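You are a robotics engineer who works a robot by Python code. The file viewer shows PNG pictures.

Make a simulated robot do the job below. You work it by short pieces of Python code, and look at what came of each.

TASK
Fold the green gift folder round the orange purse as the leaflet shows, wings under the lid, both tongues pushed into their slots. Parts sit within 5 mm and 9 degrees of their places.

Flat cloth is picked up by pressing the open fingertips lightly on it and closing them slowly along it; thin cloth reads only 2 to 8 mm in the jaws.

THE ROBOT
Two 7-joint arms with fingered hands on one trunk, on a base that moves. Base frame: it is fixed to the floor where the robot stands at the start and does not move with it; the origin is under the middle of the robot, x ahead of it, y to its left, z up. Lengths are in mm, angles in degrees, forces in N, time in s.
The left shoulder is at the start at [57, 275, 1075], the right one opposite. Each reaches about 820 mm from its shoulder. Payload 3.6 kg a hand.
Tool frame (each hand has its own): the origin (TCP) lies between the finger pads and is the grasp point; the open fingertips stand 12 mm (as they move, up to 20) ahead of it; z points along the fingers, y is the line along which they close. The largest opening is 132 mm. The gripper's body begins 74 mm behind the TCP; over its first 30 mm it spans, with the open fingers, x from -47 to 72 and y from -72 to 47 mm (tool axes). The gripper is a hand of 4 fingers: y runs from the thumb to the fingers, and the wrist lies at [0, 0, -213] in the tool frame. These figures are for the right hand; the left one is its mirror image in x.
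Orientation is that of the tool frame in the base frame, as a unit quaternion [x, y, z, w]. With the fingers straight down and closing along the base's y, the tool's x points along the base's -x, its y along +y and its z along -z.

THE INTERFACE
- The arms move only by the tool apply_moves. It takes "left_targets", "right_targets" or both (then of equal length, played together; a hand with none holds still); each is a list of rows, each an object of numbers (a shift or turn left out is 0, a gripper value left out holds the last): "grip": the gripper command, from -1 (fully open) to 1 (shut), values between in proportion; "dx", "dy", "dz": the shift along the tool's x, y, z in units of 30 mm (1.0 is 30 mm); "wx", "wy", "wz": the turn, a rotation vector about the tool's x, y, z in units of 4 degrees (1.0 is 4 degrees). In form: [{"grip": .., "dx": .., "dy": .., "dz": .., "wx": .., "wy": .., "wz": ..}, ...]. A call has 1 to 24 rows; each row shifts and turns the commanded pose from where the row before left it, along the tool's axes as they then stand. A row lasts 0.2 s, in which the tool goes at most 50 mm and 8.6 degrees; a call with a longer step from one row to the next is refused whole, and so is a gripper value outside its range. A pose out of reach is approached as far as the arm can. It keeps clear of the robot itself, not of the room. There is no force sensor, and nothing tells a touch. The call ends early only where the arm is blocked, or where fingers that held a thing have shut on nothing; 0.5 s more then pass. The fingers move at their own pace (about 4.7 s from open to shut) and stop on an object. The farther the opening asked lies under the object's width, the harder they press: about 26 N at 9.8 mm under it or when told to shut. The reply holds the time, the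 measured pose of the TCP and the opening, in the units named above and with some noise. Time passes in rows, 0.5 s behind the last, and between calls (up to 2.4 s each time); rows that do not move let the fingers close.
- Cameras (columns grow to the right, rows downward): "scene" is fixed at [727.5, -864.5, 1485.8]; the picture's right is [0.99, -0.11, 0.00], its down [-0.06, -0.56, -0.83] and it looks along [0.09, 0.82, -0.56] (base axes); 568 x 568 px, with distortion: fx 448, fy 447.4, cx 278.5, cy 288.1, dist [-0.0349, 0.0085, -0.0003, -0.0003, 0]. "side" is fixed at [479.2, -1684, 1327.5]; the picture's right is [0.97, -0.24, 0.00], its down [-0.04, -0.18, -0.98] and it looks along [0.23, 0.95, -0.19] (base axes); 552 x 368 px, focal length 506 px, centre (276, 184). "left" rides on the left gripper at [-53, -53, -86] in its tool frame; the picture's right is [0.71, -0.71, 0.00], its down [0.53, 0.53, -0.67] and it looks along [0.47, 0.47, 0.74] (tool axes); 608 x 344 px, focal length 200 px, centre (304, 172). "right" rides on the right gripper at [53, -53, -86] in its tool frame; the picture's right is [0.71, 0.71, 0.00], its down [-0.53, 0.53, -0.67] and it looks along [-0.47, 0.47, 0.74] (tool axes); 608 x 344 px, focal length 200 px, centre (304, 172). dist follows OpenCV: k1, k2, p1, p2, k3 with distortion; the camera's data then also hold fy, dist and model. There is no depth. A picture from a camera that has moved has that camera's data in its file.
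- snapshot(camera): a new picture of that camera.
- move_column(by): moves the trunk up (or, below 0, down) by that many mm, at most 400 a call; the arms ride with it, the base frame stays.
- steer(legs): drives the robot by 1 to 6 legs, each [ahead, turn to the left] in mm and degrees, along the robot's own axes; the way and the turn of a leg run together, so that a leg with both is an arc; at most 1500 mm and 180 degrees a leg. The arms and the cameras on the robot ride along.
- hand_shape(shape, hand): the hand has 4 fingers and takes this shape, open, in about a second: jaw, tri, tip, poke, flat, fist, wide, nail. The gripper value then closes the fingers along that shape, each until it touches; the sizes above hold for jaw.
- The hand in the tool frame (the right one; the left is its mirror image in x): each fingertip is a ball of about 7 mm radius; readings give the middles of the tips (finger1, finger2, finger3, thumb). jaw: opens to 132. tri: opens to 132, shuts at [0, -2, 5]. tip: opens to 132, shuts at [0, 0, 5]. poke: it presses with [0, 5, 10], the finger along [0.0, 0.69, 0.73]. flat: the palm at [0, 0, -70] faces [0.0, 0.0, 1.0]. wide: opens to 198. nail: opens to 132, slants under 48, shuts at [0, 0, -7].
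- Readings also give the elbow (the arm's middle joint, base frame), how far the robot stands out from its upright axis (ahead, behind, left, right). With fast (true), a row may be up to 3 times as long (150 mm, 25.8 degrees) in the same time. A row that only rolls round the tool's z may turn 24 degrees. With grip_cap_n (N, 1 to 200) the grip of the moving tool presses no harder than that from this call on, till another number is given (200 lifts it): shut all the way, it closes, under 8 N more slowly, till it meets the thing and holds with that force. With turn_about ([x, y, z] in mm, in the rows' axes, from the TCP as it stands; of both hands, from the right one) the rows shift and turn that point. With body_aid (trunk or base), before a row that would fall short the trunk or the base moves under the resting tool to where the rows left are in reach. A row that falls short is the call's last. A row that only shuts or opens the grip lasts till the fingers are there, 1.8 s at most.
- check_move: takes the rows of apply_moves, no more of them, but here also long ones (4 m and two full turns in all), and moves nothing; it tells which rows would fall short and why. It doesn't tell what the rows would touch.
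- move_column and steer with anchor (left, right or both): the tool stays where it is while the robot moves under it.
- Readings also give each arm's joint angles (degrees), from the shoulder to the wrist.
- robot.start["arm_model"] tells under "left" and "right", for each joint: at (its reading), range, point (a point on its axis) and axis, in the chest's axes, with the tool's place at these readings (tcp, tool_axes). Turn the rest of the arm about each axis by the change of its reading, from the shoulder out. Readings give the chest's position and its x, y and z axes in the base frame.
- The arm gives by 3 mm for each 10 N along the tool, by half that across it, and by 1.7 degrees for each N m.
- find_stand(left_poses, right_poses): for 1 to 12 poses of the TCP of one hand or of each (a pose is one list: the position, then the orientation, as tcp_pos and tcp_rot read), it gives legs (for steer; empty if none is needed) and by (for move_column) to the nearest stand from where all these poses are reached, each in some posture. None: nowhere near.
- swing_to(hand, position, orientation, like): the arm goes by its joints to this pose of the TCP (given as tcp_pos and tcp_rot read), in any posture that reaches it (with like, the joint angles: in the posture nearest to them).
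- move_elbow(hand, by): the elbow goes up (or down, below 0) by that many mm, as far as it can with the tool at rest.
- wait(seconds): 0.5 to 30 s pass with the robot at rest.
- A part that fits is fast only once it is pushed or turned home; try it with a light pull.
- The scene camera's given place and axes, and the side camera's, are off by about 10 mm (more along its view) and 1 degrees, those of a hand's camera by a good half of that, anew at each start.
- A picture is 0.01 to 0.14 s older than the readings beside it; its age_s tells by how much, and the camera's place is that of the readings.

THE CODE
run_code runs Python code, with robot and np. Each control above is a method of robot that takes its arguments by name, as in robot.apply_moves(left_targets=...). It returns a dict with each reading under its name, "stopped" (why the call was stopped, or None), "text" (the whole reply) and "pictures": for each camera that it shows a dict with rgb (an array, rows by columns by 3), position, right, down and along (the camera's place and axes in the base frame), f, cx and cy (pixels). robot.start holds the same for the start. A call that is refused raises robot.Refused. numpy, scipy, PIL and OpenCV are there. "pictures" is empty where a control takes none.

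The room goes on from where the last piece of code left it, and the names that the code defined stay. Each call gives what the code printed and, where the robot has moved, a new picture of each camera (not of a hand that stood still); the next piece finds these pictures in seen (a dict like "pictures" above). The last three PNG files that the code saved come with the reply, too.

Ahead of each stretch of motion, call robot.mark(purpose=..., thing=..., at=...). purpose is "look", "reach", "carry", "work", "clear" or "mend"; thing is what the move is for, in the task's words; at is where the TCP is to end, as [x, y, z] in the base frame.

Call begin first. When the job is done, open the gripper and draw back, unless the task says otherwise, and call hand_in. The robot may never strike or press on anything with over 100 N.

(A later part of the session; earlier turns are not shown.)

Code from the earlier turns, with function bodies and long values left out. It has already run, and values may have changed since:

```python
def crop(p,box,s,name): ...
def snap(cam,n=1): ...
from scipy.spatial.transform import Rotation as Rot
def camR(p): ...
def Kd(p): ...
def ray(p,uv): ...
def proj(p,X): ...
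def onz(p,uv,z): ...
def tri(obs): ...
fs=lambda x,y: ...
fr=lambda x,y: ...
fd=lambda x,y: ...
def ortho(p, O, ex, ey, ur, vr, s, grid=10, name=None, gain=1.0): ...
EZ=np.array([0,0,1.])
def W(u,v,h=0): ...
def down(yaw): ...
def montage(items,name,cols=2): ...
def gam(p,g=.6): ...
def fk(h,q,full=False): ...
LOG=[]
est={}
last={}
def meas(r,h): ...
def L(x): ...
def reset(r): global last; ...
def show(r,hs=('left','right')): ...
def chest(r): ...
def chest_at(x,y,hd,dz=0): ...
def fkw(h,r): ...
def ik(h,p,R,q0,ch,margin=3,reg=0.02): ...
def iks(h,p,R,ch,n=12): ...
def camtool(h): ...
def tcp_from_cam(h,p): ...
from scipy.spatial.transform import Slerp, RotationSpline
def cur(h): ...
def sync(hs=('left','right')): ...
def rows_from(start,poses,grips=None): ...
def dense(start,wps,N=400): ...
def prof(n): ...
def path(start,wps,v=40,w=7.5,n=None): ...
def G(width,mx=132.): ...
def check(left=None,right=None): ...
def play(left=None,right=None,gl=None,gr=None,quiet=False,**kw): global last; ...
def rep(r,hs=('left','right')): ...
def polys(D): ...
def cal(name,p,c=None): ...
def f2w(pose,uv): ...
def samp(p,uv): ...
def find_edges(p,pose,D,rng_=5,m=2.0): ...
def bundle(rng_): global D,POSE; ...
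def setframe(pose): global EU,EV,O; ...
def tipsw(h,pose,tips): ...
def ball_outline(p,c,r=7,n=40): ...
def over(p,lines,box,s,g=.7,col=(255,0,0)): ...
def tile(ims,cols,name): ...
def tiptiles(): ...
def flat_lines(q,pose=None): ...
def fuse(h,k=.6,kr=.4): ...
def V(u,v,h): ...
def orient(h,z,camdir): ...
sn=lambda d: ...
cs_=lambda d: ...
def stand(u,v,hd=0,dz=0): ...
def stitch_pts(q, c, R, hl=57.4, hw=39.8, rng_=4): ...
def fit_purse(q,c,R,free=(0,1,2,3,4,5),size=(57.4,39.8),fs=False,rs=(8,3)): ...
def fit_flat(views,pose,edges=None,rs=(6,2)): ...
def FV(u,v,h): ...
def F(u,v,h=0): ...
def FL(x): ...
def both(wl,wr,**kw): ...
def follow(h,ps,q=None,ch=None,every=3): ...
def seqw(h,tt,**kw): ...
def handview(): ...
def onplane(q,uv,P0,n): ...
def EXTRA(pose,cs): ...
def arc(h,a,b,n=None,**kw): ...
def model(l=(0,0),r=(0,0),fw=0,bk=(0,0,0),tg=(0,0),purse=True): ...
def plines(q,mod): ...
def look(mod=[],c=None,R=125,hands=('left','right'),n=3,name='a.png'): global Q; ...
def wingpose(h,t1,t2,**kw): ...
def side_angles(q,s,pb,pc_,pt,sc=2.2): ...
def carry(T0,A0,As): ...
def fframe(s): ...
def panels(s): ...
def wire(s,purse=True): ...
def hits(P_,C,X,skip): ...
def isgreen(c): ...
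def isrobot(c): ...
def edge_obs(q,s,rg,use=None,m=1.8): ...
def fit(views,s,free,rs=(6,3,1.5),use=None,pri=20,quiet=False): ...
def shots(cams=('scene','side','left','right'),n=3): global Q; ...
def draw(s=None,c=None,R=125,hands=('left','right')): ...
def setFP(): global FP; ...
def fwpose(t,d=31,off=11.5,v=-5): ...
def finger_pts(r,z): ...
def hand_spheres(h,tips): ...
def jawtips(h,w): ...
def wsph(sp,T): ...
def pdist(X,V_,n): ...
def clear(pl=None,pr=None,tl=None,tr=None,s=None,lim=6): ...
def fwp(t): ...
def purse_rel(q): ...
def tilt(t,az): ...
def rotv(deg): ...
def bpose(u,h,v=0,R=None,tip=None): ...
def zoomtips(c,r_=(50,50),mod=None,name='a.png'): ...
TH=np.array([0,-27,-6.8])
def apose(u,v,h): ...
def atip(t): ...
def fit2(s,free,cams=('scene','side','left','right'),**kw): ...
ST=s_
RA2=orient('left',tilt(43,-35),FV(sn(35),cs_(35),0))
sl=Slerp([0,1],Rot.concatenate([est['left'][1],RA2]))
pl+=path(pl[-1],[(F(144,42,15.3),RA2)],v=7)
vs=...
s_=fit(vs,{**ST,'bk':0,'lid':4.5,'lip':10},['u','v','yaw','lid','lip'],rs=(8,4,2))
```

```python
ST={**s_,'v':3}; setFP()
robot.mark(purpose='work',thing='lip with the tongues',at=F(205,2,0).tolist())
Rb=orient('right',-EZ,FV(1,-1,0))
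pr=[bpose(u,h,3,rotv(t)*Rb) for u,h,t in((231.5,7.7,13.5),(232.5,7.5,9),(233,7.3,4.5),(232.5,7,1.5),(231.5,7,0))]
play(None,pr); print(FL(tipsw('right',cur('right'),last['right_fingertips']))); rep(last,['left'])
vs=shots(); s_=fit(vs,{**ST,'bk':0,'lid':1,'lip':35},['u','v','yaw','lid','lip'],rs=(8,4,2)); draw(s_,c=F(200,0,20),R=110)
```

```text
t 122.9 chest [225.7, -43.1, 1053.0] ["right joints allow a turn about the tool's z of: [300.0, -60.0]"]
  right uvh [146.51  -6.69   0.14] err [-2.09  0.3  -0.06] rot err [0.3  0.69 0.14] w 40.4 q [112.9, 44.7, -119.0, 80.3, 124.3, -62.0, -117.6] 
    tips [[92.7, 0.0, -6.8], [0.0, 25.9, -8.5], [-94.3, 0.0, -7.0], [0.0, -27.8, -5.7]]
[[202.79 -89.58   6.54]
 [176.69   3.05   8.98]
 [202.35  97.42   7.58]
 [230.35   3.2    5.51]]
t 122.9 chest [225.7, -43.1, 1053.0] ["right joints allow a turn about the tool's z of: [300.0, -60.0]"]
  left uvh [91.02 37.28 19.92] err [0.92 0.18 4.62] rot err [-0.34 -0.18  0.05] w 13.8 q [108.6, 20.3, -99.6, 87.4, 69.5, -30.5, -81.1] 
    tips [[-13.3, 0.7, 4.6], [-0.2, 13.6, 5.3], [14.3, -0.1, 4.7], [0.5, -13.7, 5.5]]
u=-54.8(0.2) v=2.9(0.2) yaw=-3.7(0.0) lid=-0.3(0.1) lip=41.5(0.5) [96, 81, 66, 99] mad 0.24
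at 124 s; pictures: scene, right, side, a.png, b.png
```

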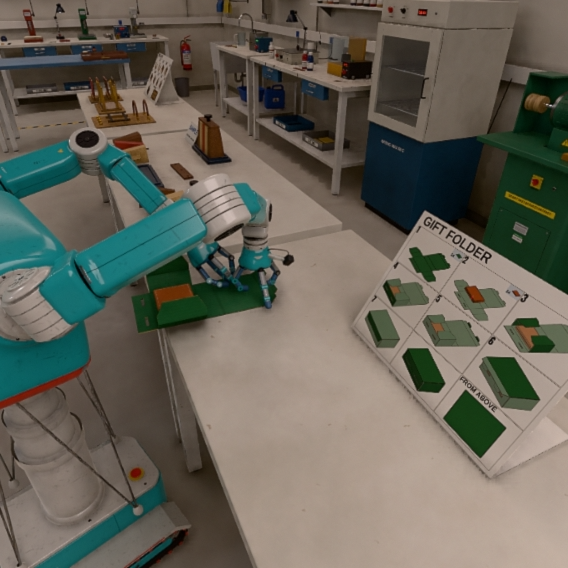

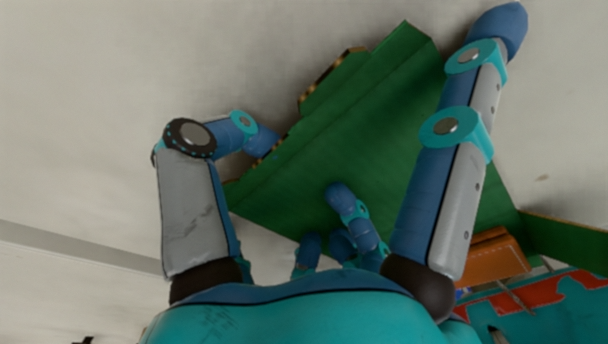

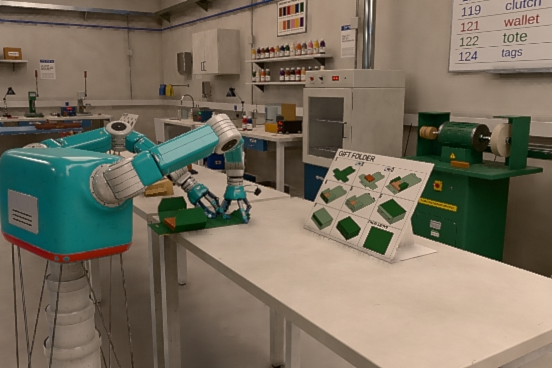

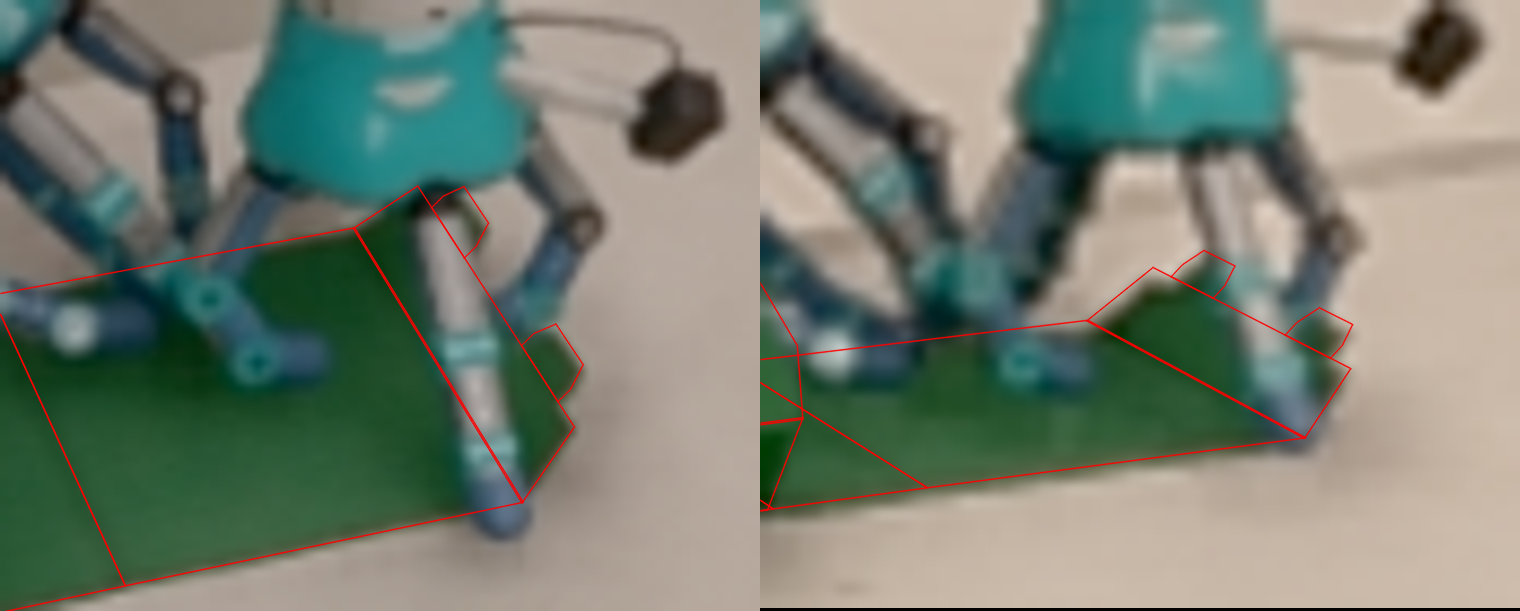

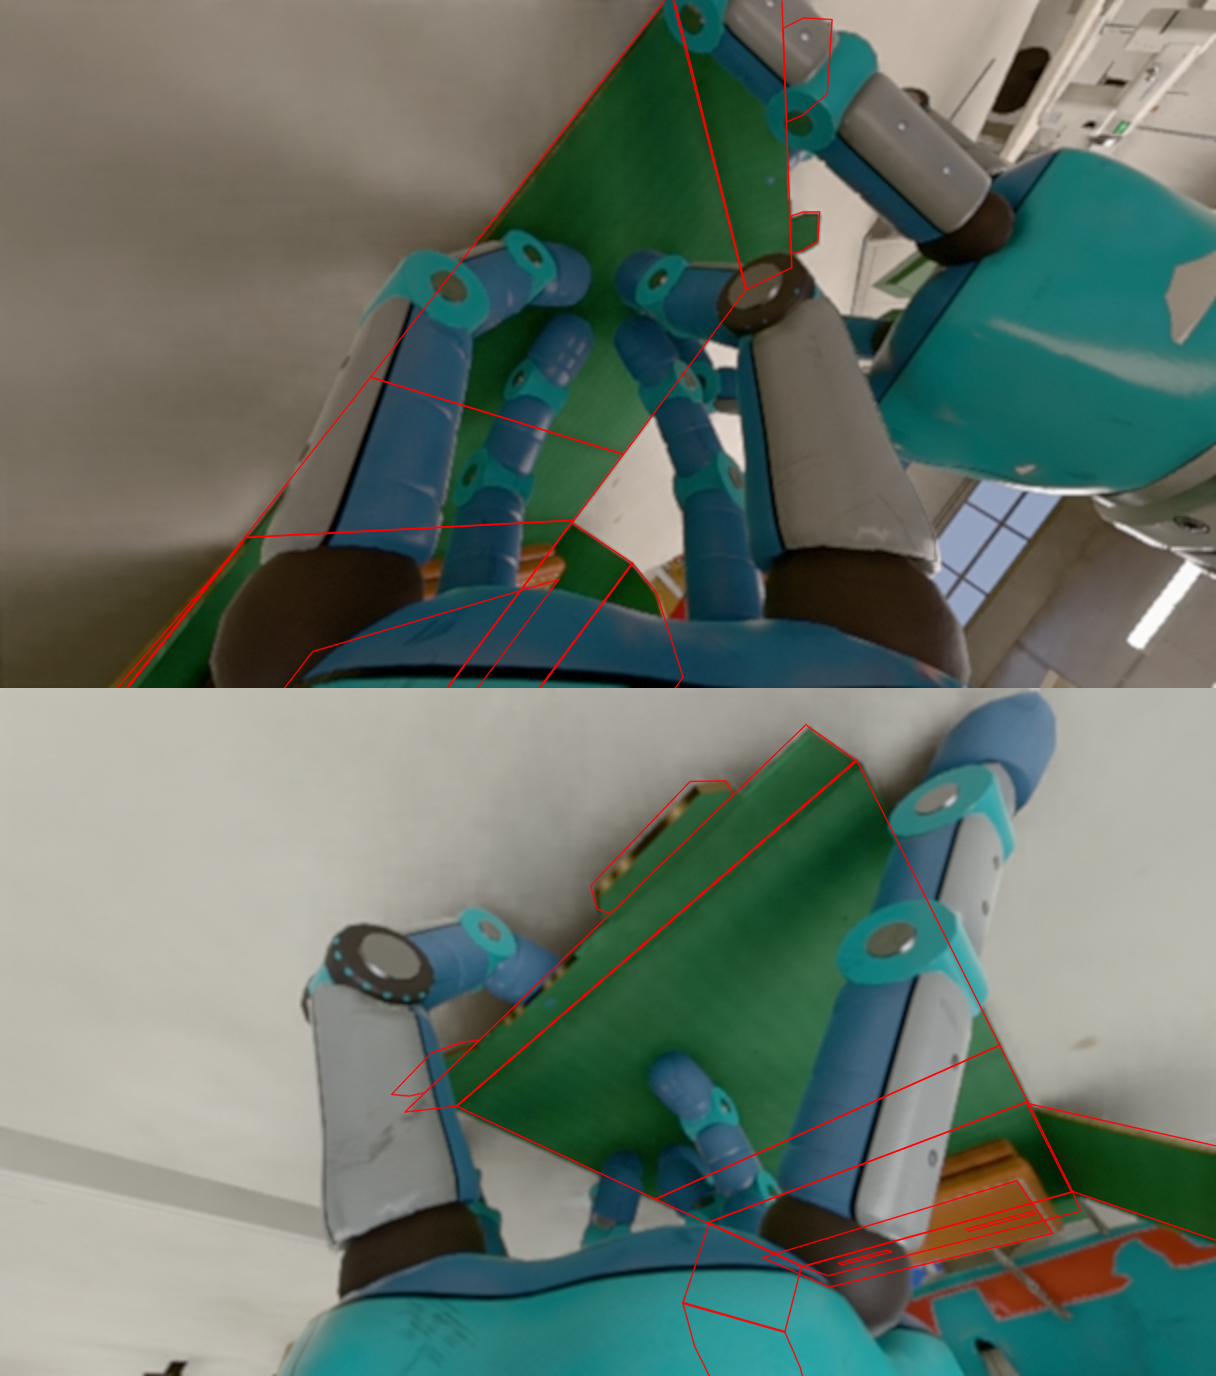

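```python
for r in LOG[-22:]:
    print(r['t'],'L fk',L(fkw('left',r)[0]),'rd',L(r['left_tcp_pos']),r['left_fingertips'][0],'| R fk',L(fkw('right',r)[0]),'rd',L(r['right_tcp_pos']),r['chest position'][2],r['chest axes'][0][2])
ST=s_; clear([cur('left')],[cur('right')],lim=8)
```

```text
71.7 L fk [-120.56   40.93   40.95] rd [-119.69   40.36   39.65] [-8.4, 0.7, 5.1] | R fk [-195.02  -88.42   59.54] rd [-194.66  -89.24   55.85] 1053.6 -0.0753
75.1 L fk [-176.05   79.66   67.36] rd [-175.07   79.88   65.25] [-21.6, -0.2, 4.7] | R fk [-195.63  -88.17   58.88] rd [-194.66  -89.24   55.95] 1053.2 -0.0755
78.4 L fk [-53.67 -11.5   61.23] rd [-52.56 -10.43  60.45] [-21.6, -0.2, 4.7] | R fk [-169.5    -4.95  -25.29] rd [-168.69   -6.09  -26.75] 1053.5 -0.0754
79.7 L fk [-49.43 -11.81  37.01] rd [-48.73 -12.86  34.75] [-19.6, -0.2, 5.4] | R fk [-169.48   -5.32  -25.49] rd [-168.68   -6.41  -27.05] 1053.5 -0.0752
82.6 L fk [-47.54 -12.94  39.11] rd [-47.12 -11.82  35.85] [-22.7, -0.2, 6.1] | R fk [-130.8    -5.5    32.23] rd [-131.03   -4.03   29.35] 1052.5 -0.0753
83.5 L fk [-48.5  -13.41  37.04] rd [-48.32 -12.58  35.95] [-19.7, 0.0, 5.0] | R fk [-130.48   -5.15   32.31] rd [-130.65   -3.84   29.55] 1052.6 -0.0749
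84.8 L fk [-47.31 -14.    37.2 ] rd [-47.27 -13.87  34.75] [-19.7, 0.0, 5.0] | R fk [-118.33   -5.24   31.14] rd [-118.66   -5.18   27.95] 1052.6 -0.075
86.7 L fk [-49.03 -14.02  36.61] rd [-47.68 -14.16  34.75] [-21.5, 0.1, 5.5] | R fk [-183.66   -9.78   26.62] rd [-182.03   -6.94   25.55] 1052.6 -0.0749
90.6 L fk [ 11.66  41.59 125.14] rd [ 14.01  42.62 123.35] [-21.0, 0.1, 5.8] | R fk [-161.36 -217.01  127.  ] rd [-159.07 -215.54  124.75] 1052.4 -0.0756
100.5 L fk [91.13 42.44 32.41] rd [91.93 42.51 29.95] [-13.9, 0.1, 5.6] | R fk [166.46  -2.89  38.12] rd [166.8   -3.37  36.05] 1053.9 -0.0755
102.0 L fk [96.06 42.43 20.37] rd [96.51 42.68 17.15] [-12.4, 0.2, 5.0] | R fk [170.8   -5.02   3.33] rd [170.28  -5.26   0.55] 1053.4 -0.0754
104.5 L fk [96.55 42.67 20.49] rd [97.08 43.12 18.25] [-12.4, 0.2, 5.0] | R fk [155.65  -4.17  16.66] rd [155.67  -4.21  13.65] 1053.4 -0.0755
106.4 L fk [96.34 42.81 20.43] rd [96.89 43.18 18.65] [-14.4, 0.3, 4.7] | R fk [161.3   -3.4    2.26] rd [161.74  -3.69  -0.15] 1053.4 -0.0754
107.8 L fk [96.24 42.74 20.48] rd [96.7  42.93 18.75] [-14.0, -0.1, 4.9] | R fk [156.59  -3.69  12.8 ] rd [156.99  -3.7   10.65] 1053.4 -0.0753
111.2 L fk [-138.62   -0.94   46.69] rd [-137.64   -1.73   45.05] [-14.4, 0.3, 4.5] | R fk [163.97  -7.05  11.77] rd [164.21  -7.99   8.35] 1053.7 -0.0756
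112.4 L fk [-146.74   -1.51   33.52] rd [-146.27   -1.4    31.45] [-12.8, 0.5, 4.8] | R fk [163.96  -7.05  11.75] rd [164.24  -7.89   8.35] 1053.7 -0.0756
113.5 L fk [-150.57   -1.52   14.18] rd [-148.87   -0.96   12.15] [-12.8, 0.5, 4.8] | R fk [162.97  -7.37  10.86] rd [163.77  -6.79   9.25] 1052.2 -0.0762
114.4 L fk [-147.8    -1.42    7.2 ] rd [-146.62   -1.5     5.05] [-14.7, 0.2, 5.3] | R fk [162.87  -7.42  10.95] rd [163.64  -6.85   9.25] 1052.2 -0.076
115.5 L fk [-147.87   -1.39    7.22] rd [-146.75   -1.24    5.05] [-14.7, 0.2, 5.3] | R fk [143.23  -5.67  10.14] rd [145.64  -5.52   8.05] 1052.2 -0.0759
118.0 L fk [-115.89   -2.17   90.63] rd [-113.86   -2.77   89.65] [-14.7, 0.2, 5.3] | R fk [143.71  -5.5   10.32] rd [145.93  -5.62   7.85] 1052.2 -0.0761
121.4 L fk [88.03 37.21 20.42] rd [89.75 37.22 19.05] [-10.6, -0.1, 4.3] | R fk [143.43  -6.5    8.93] rd [145.33  -5.84   6.85] 1052.6 -0.0755
122.9 L fk [90.05 37.64 21.94] rd [89.66 36.94 19.05] [-13.3, 0.7, 4.6] | R fk [147.58  -5.66   2.6 ] rd [147.64  -6.82  -0.45] 1053.0 -0.0755
0 l[102]-l2:7 l[41]-lid:1 l[41]-table:3 r[41]-lid:1 r[83]-lip:-2 r[83]-table:-1 hands((55), (27)):5
at 124 s; pictures: none, as the robot has not moved
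```

```python
setFP(); Rb=orient('right',-EZ,FV(1,-1,0))
pr=[bpose(u,h,v,rotv(t)*Rb) for u,h,v,t in((230.3,7,3,0),(230.3,7,3,0),(230,9.5,2,0),(228.8,12.5,1,0),(226,15.5,0,1),(223,17.8,-1,2),(220.5,19,-2,3))]
pl=[est['left']]*len(pr); clear(pl,pr,lim=-1)
for k in(27,55): print(k,FL(wsph(hand_spheres('right' if k==27 else 'left',last['right_fingertips' if k==27 else 'left_fingertips']),pr[-1] if k==27 else pl[0])[k,:3]))
```

```text
0 l[41]-lid:-3 l[41]-table:-2 r[83]-lip:-2
1 l[41]-lid:-3 l[41]-table:-2 r[83]-lip:-2
2 l[41]-lid:-3 l[41]-table:-2 r[83]-lip:-4
3 l[41]-lid:-3 l[41]-table:-2 r[83]-lip:-7
4 l[41]-lid:-3 l[41]-table:-2 r[81]-lip:-7
5 l[41]-lid:-3 l[41]-table:-2 r[80]-lip:-5
6 l[41]-lid:-3 l[41]-table:-2 r[79]-lip:-3
27 [137.55  -2.    51.98]
55 [140.49  22.2   31.14]
at 124 s; pictures: none, as the robot has not moved
```

```python
play(pl,pr); print(FL(tipsw('right',cur('right'),last['right_fingertips']))[3],FL(tipsw('left',cur('left'),last['left_fingertips']))[:2])
vs=shots(); s_=fit(vs,{**ST,'lid':0.5,'lip':85},['u','v','yaw','lid','lip'],rs=(8,4,2)); draw(s_,c=F(200,0,20),R=110)
```

```text
t 125.8 chest [224.5, -43.0, 1052.9] ["left joints allow a turn about the tool's z of: [90.0, -300.0]", "right joints allow a turn about the tool's z of: [310.0, -60.0]"]
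  left uvh [90.   36.07 20.53] err [-0.1  -1.03  5.23] rot err [-0.29 -0.13  0.04] w 13.9 q [108.6, 20.3, -99.6, 87.7, 69.6, -30.6, -80.9] 
    tips [[-12.4, 0.1, 5.0], [0.6, 12.9, 4.4], [14.3, -0.1, 4.7], [0.5, -13.7, 5.5]]
  right uvh [139.09 -13.48  10.99] err [ 1.22 -1.86 -2.63] rot err [ 0.04 -0.1  -0.32] w 40.9 q [114.0, 46.2, -119.3, 81.4, 126.9, -63.8, -118.6] 
    tips [[92.7, 0.0, -6.8], [-0.2, 27.5, -6.6], [-95.6, 0.0, -7.4], [0.2, -28.4, -6.5]]
[223.21  -4.15  16.05] [[144.79  51.32  10.81]
 [134.14  36.51  11.39]]
u=-61.9(0.4) v=10.5(0.3) yaw=-7.9(0.0) lid=4.9(0.1) lip=39.7(0.7) [97, 79, 67, 97] mad 0.26
at 126 s; pictures: scene, right, side, a.png, b.png
```

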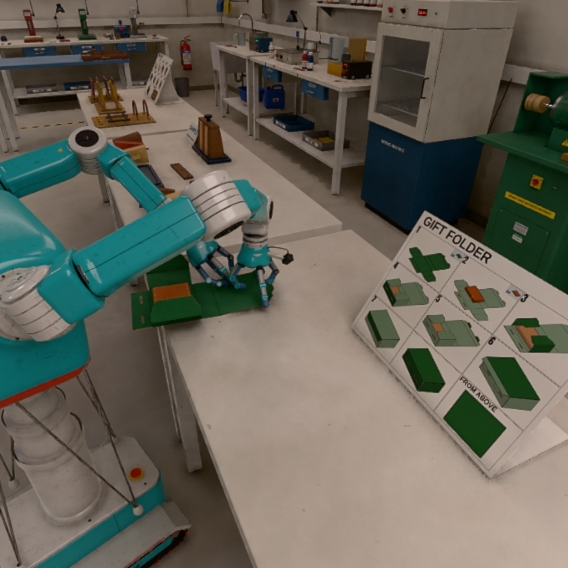

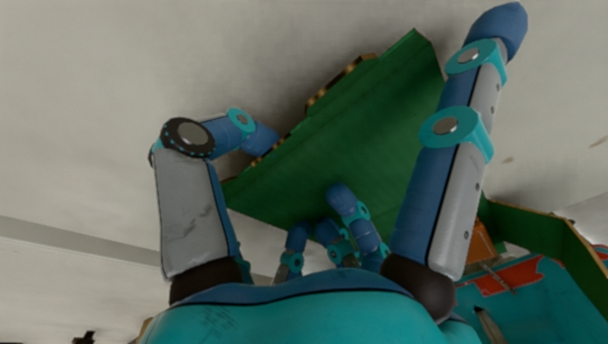

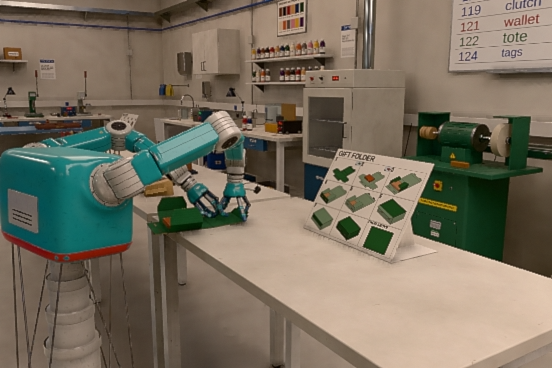

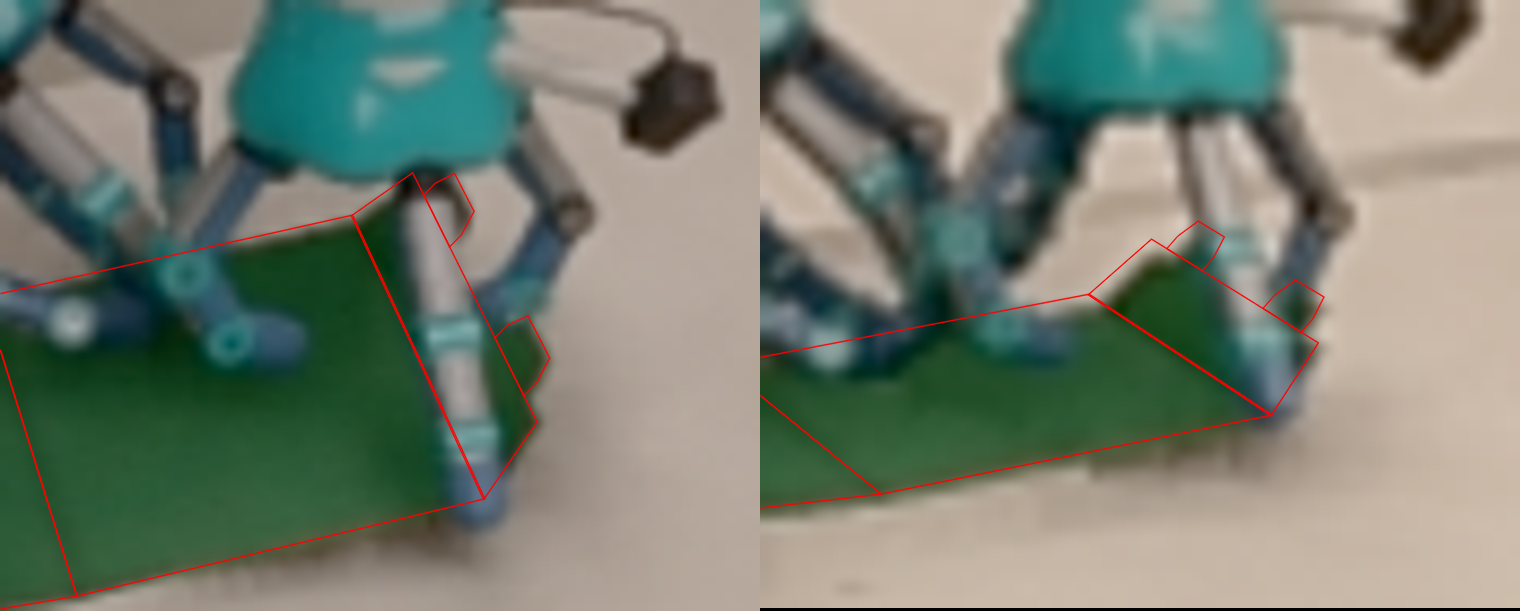

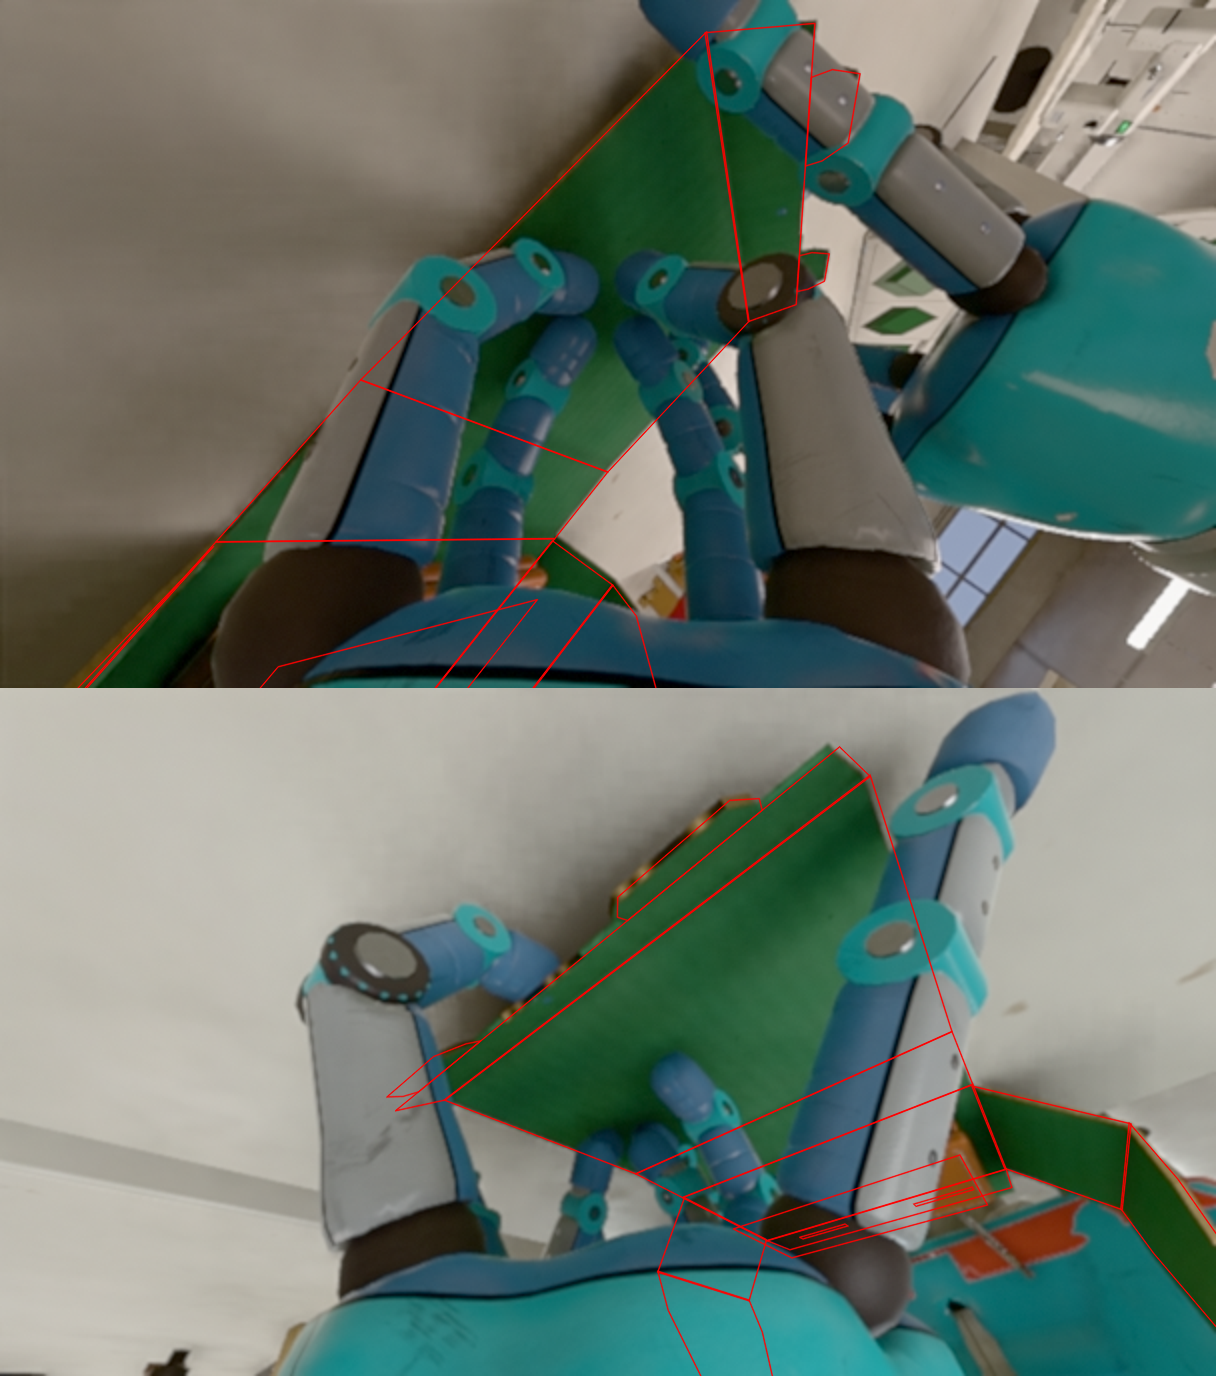

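```python
ST=s_; setFP(); t0=FL(est['right'][0]+est['right'][1].apply(TH)); print(t0); R0=est['right'][1]
RB3=orient('right',-EZ,FV(0,-1,0))
robot.mark(purpose='reach',thing='tongues',at=F(285,0,15).tolist())
pr=path(est['right'],[bpose(t0[0]+4,10,t0[1],R0),bpose(251,11,t0[1],R0),bpose(256,40,t0[1],R0),(F(280,0,62),RB3)],v=12)
if check(None,pr):
    play(None,pr)
    r=robot.hand_shape(shape='jaw',hand='right'); last.update(r); rep(r,['left'])
    vs=shots(); ST=fit(vs,{**ST,'lid':0,'lip':30},['u','v','yaw','lid','lip','tl','tr'],rs=(8,4,2)); draw(ST,c=F(200,0,20),R=110)
```

```text
[228.2    7.43  19.  ]
every row is in reach
right fingertips at the last pose, as now bent (base frame): [[792.0, 24.0, 920.0], [823.0, 116.0, 920.0], [899.0, 179.0, 921.0], [868.0, 84.0, 920.0]]
t 129.2 chest [224.9, -43.6, 1050.8] ["right joints allow a turn about the tool's z of: [260.0, -90.0]"]
  right uvh [214.91 -28.7   62.71] err [-0.53 -0.87  0.71] rot err [ 0.11 -0.1   0.1 ] w 38.8 q [114.1, 42.1, -120.4, 59.6, 132.3, -73.4, -84.2] 
    tips [[94.4, -0.2, -7.0], [-0.2, 27.5, -6.6], [-94.7, -0.8, -9.0], [-0.5, -27.2, -6.5]]
t 130.1 chest [224.9, -43.6, 1050.8] 
  left uvh [90.77 39.35 19.31] err [0.67 2.25 4.01] rot err [-0.15 -0.1   0.08] w 14.4 q [108.6, 20.3, -99.7, 87.4, 69.6, -30.6, -81.2] 
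    tips [[-14.7, -0.2, 5.2], [-0.1, 14.2, 5.8], [14.3, -0.1, 4.7], [0.5, -13.7, 5.5]]
u=-60.4(0.2) v=10.9(0.3) yaw=-7.8(0.1) lid=0.2(0.2) lip=15.8(0.8) tl=4.6(1.6) tr=4.1(1.6) [109, 86, 99, 66] mad 0.22
at 130 s; pictures: scene, right, side, a.png, b.png
```

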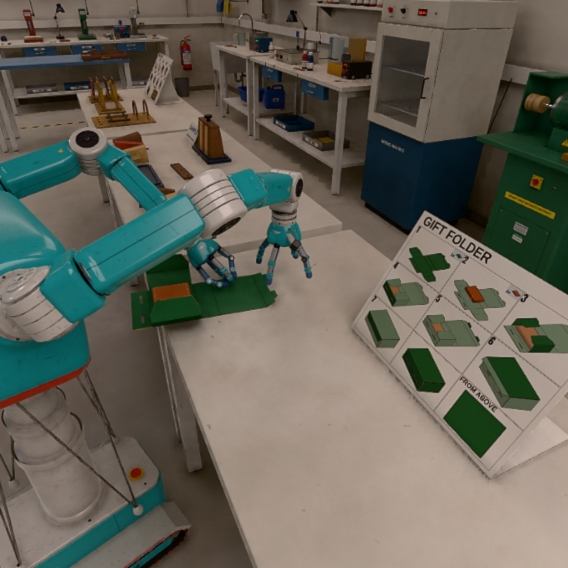

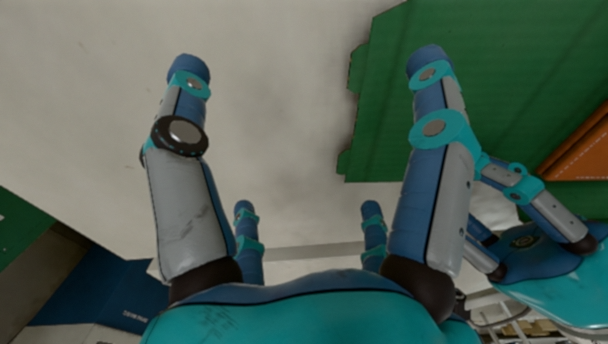

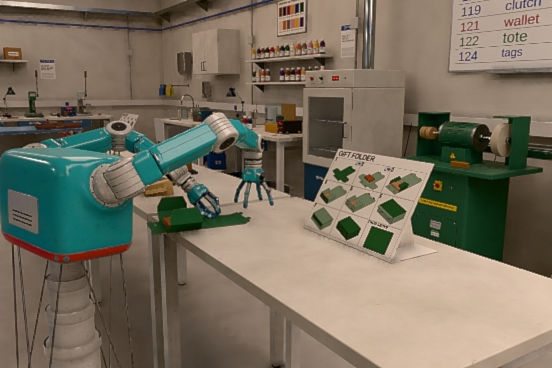

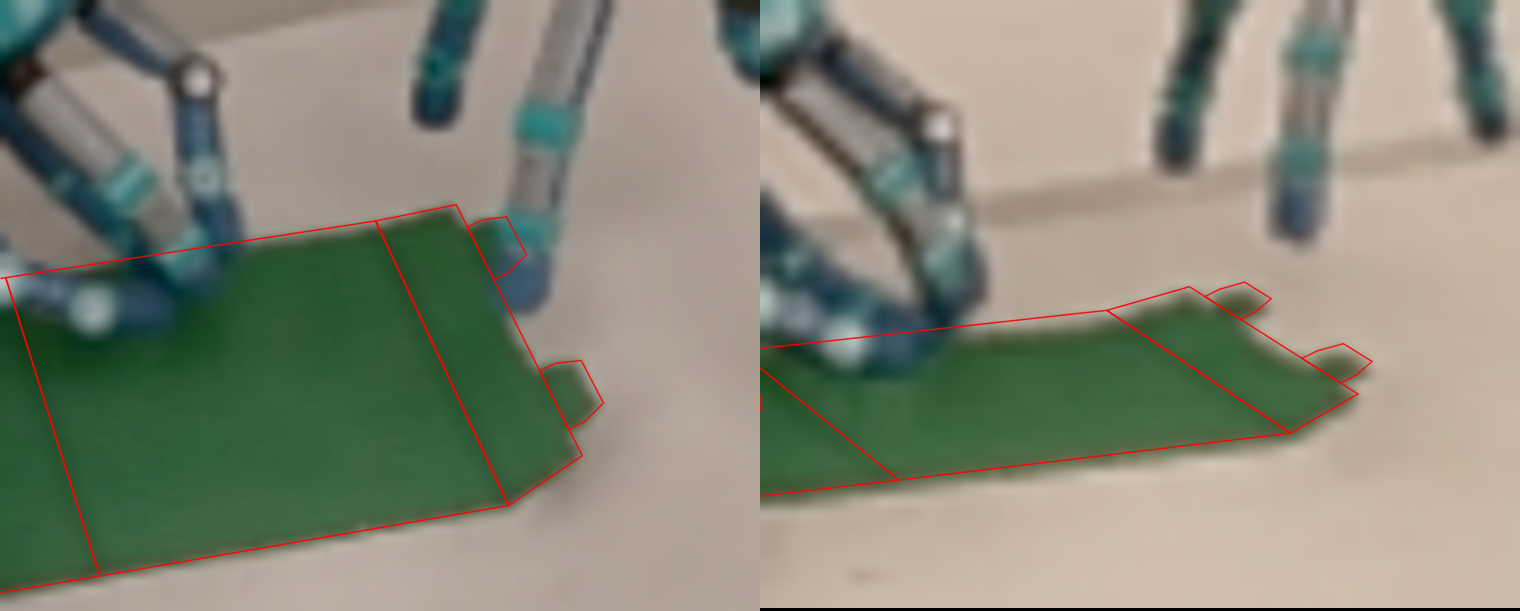

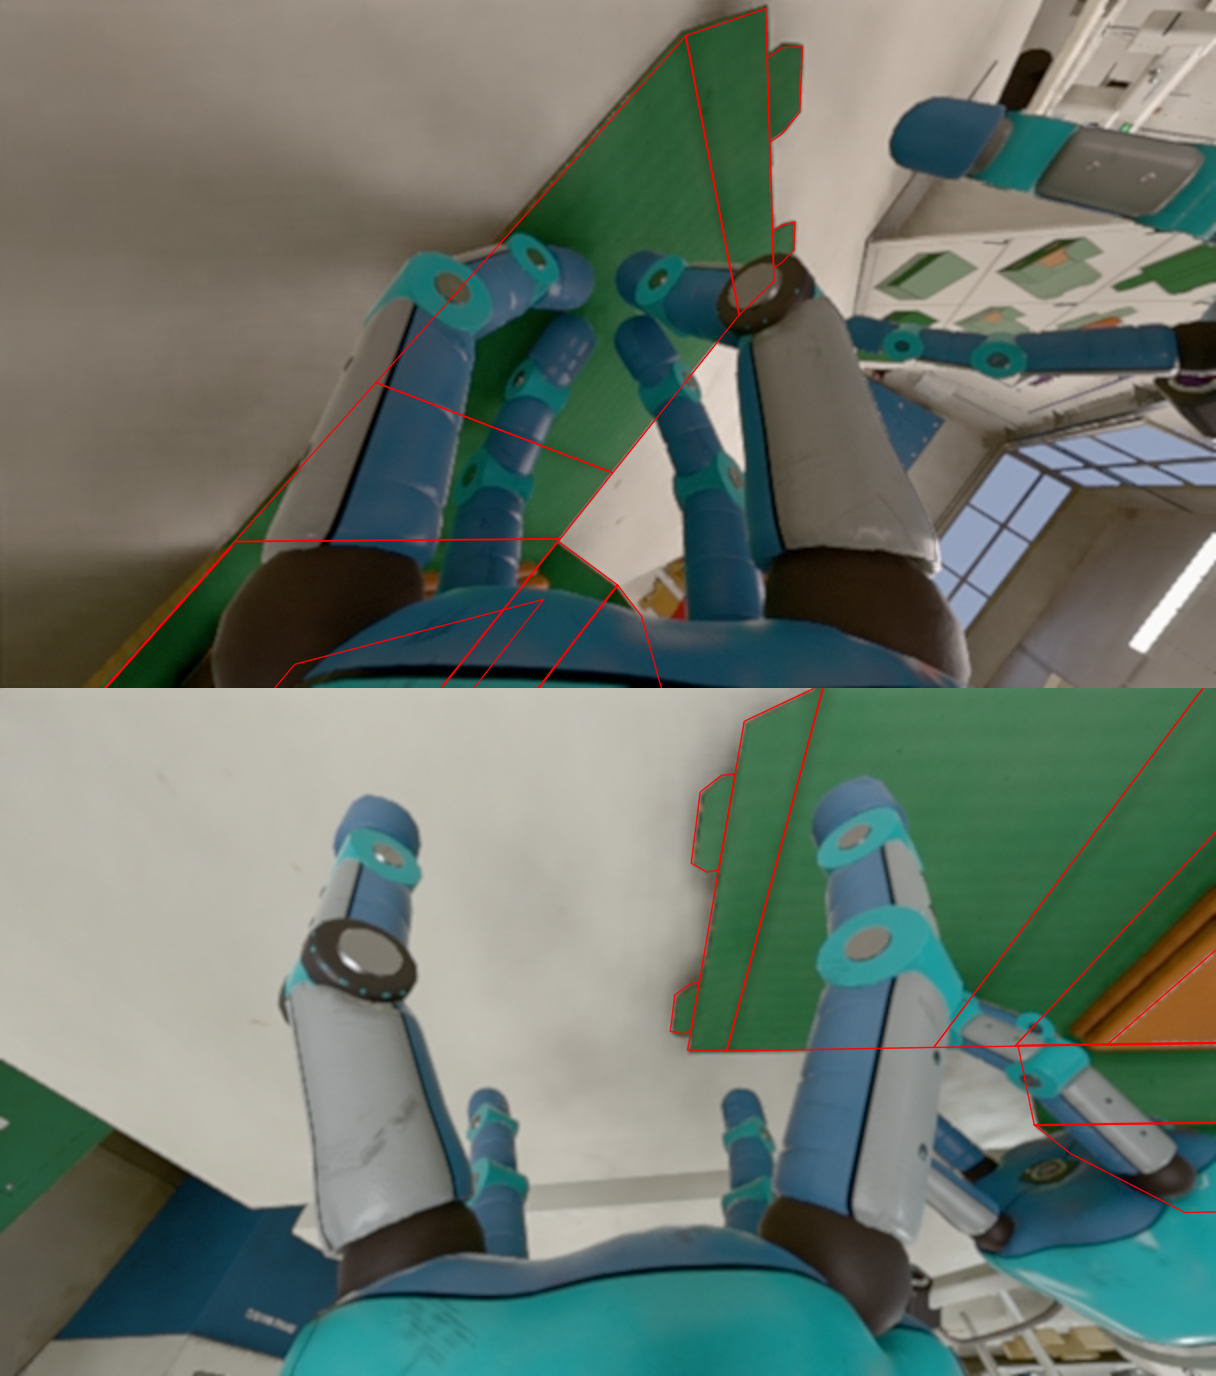

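```python
import inspect
vs=shots()
ST=fit(vs,ST,['u','v','yaw','l1','l2','r1','r2','fw','lip','tl','tr'],rs=(8,4,2)); setFP()
draw(ST,c=F(80,0,20),R=230)
from PIL import Image
Image.fromarray(Q['scene']['rgb'].astype('uint8')).resize((1136,1136),Image.LANCZOS).save('c.png')
print(FL(est['left'][0]),FL(est['right'][0]))
```

```text
u=-60.5(0.3) v=10.9(0.3) yaw=-7.7(0.1) l1=52.9(0.7) l2=47.5(1.4) r1=49.8(1.4) r2=47.1(6.9) fw=-0.2(1.3) lip=17.5(0.5) tl=1.8(1.6) tr=1.9(1.6) [109, 85, 99, 71] mad 0.17
[145.71  46.25  15.3 ] [278.63  -1.25  62.  ]
at 130 s; pictures: a.png, b.png, c.png
```

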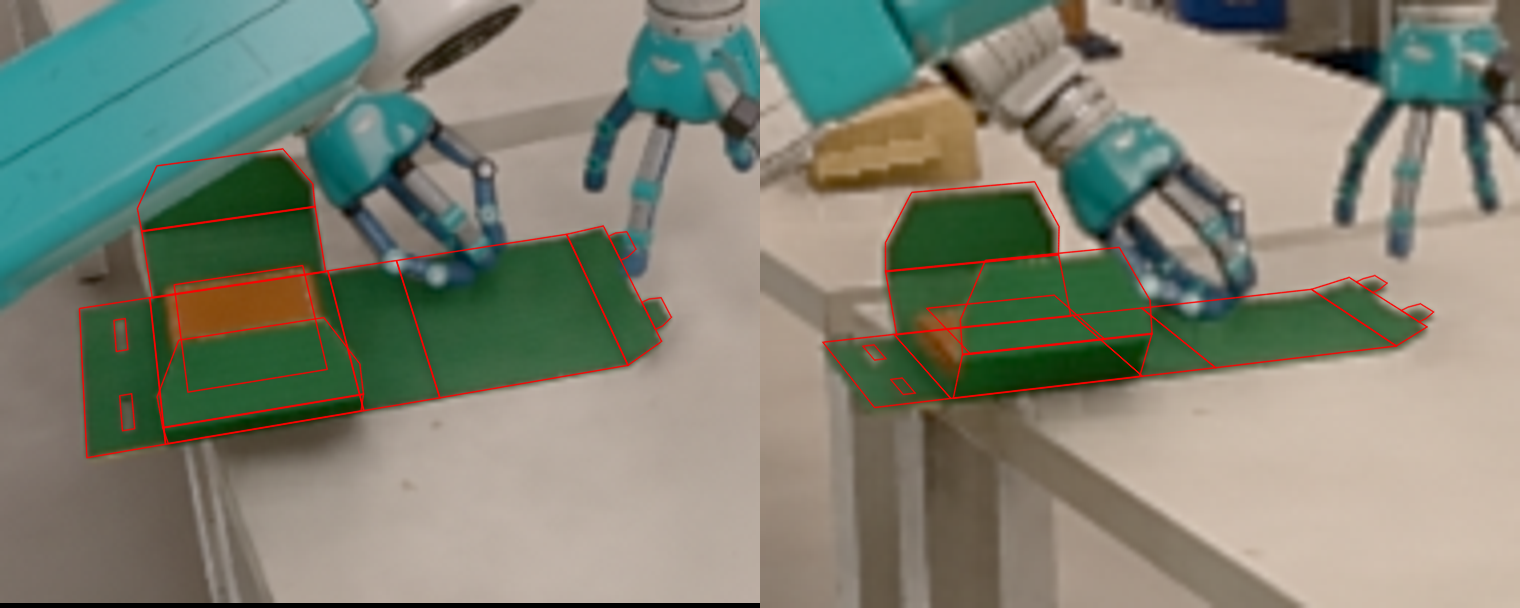

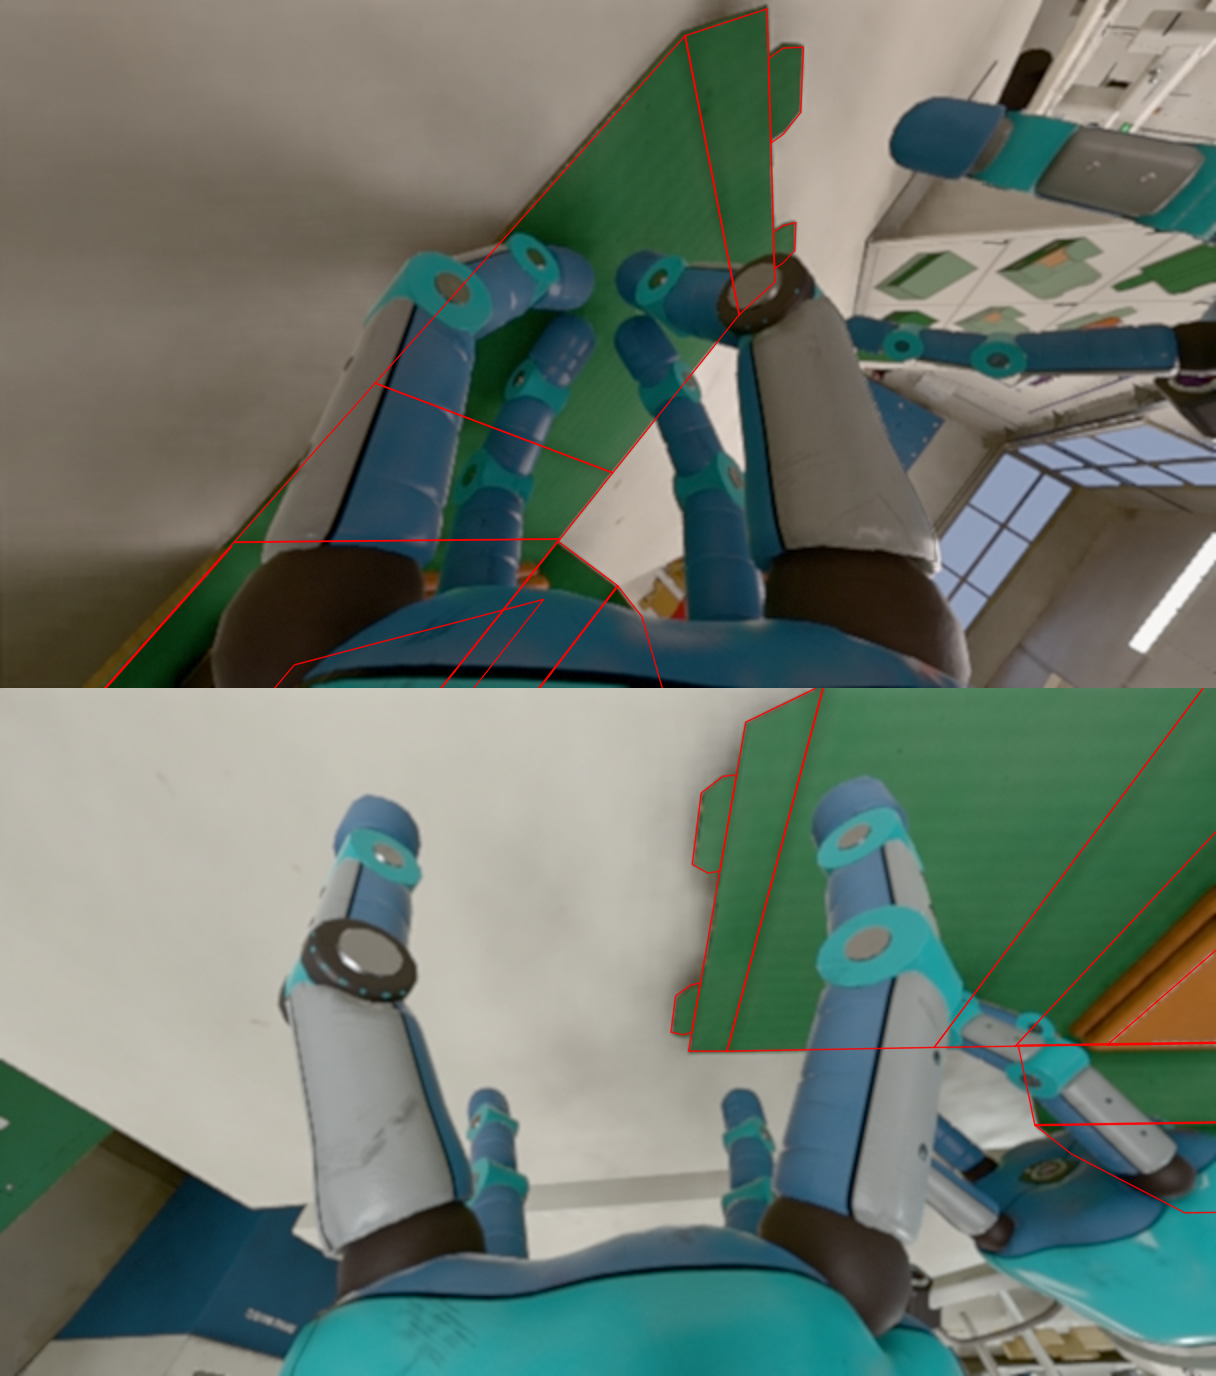

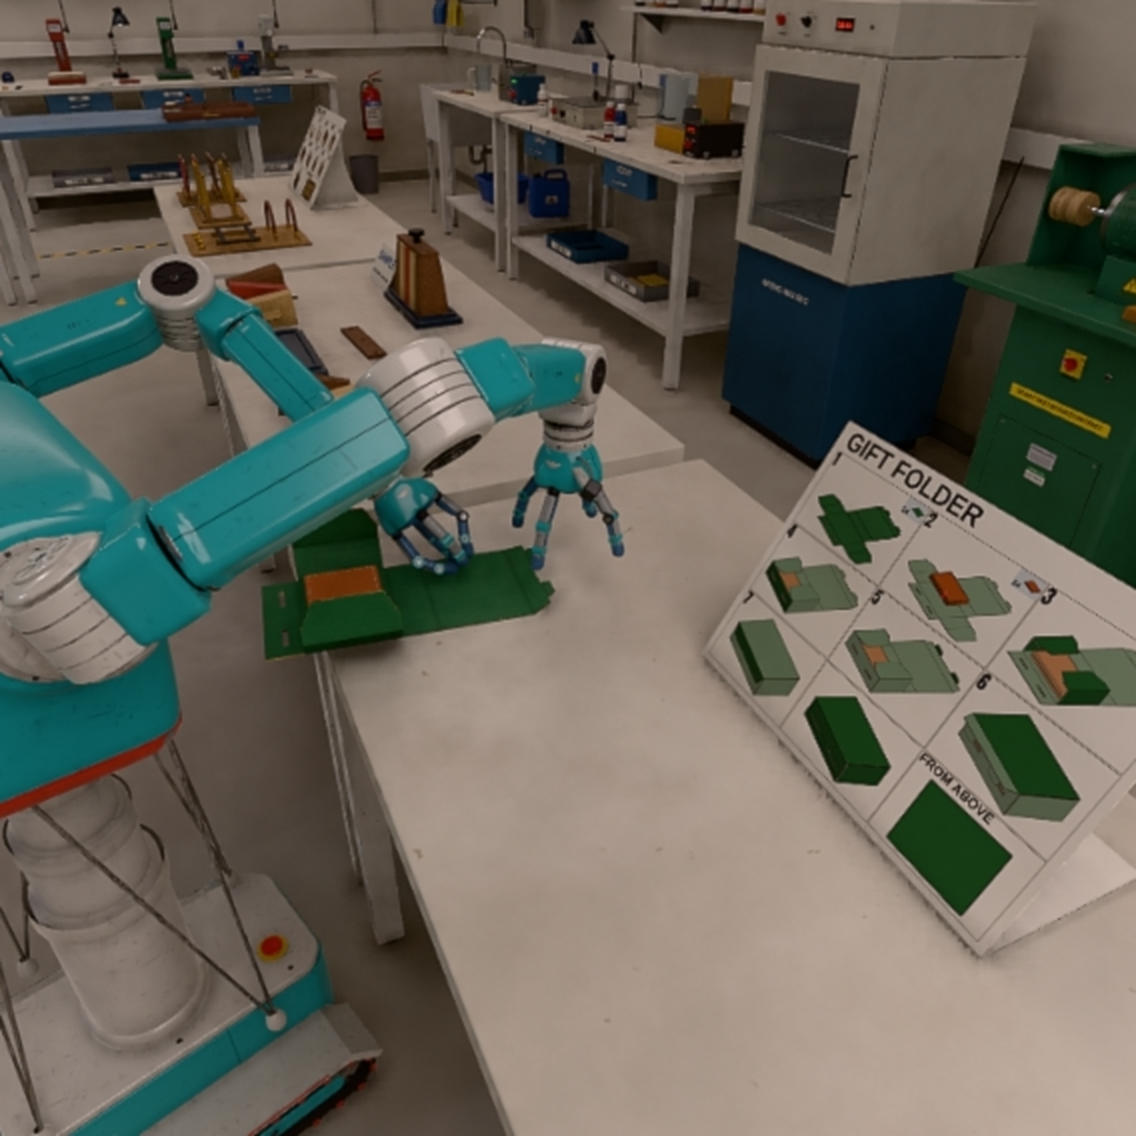

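```python
for w in (0,14,60,99,132):
    sp=hand_spheres('right',jawtips('right',w)); n=(len(sp)-14)//4
    print(w,[(round(a[0]),round(a[2]),a[3]) for a in sp[:n]].__repr__().replace('np.float64',''))
print(FL(F(0,0,0)+RA2.as_matrix().T).round(2), FL(F(0,0,0)+RB3.as_matrix().T).round(2))
```

```text
0 [(35, -72, (7.5)), (35, -65, (7.5)), (35, -58, (7.5)), (35, -51, (7.5)), (34, -43, (7.5)), (34, -36, (7.5)), (34, -29, (7.5)), (34, -29, (7.5)), (32, -25, (7.5)), (29, -21, (7.5)), (26, -17, (7.5)), (24, -13, (7.5)), (21, -9, (7.5)), (19, -4, (7.5)), (19, -4, (7.5)), (17, -3, (7.5)), (15, -1, (7.5)), (13, 0, (7.5)), (11, 2, (7.5)), (9, 3, (7.5)), (7, 5, (7.5)), (0, -72, (7.5)), (0, -65, (7.5))]
14 [(35, -72, (7.5)), (36, -65, (7.5)), (37, -58, (7.5)), (38, -51, (7.5)), (39, -44, (7.5)), (39, -36, (7.5)), (40, -29, (7.5)), (40, -29, (7.5)), (38, -25, (7.5)), (35, -21, (7.5)), (33, -17, (7.5)), (31, -13, (7.5)), (28, -8, (7.5)), (26, -4, (7.5)), (26, -4, (7.5)), (24, -3, (7.5)), (22, -1, (7.5)), (20, 0, (7.5)), (18, 2, (7.5)), (16, 3, (7.5)), (14, 5, (7.5)), (0, -72, (7.5)), (0, -65, (7.5))]
60 [(35, -72, (7.5)), (38, -66, (7.5)), (42, -59, (7.5)), (45, -53, (7.5)), (48, -47, (7.5)), (52, -40, (7.5)), (55, -34, (7.5)), (55, -34, (7.5)), (54, -29, (7.5)), (52, -25, (7.5)), (51, -20, (7.5)), (50, -15, (7.5)), (48, -11, (7.5)), (47, -6, (7.5)), (47, -6, (7.5)), (45, -4, (7.5)), (44, -2, (7.5)), (42, -1, (7.5)), (40, 1, (7.5)), (39, 3, (7.5)), (37, 5, (7.5)), (0, -72, (7.5)), (0, -66, (7.5))]
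99 [(35, -72, (7.5)), (39, -66, (7.5)), (44, -61, (7.5)), (48, -55, (7.5)), (53, -49, (7.5)), (57, -44, (7.5)), (61, -38, (7.5)), (61, -38, (7.5)), (61, -33, (7.5)), (62, -28, (7.5)), (62, -24, (7.5)), (62, -19, (7.5)), (62, -14, (7.5)), (62, -9, (7.5)), (62, -9, (7.5)), (61, -7, (7.5)), (60, -4, (7.5)), (59, -2, (7.5)), (58, 0, (7.5)), (57, 3, (7.5)), (56, 5, (7.5)), (0, -72, (7.5)), (0, -66, (7.5))]
132 [(35, -72, (7.5)), (39, -66, (7.5)), (43, -60, (7.5)), (47, -54, (7.5)), (51, -49, (7.5)), (56, -43, (7.5)), (60, -37, (7.5)), (60, -37, (7.5)), (61, -32, (7.5)), (63, -28, (7.5)), (65, -23, (7.5)), (67, -19, (7.5)), (68, -14, (7.5)), (70, -10, (7.5)), (70, -10, (7.5)), (70, -7, (7.5)), (71, -5, (7.5)), (71, -2, (7.5)), (72, 0, (7.5)), (72, 3, (7.5)), (73, 5, (7.5)), (0, -72, (7.5)), (0, -66, (7.5))]
[[ 0.08 -0.87  0.48]
 [-0.81 -0.34 -0.48]
 [ 0.59 -0.35 -0.73]] [[-0.71 -0.71  0.  ]
 [-0.71  0.71  0.  ]
 [ 0.    0.   -1.  ]]
at 130 s; pictures: none, as the robot has not moved
```

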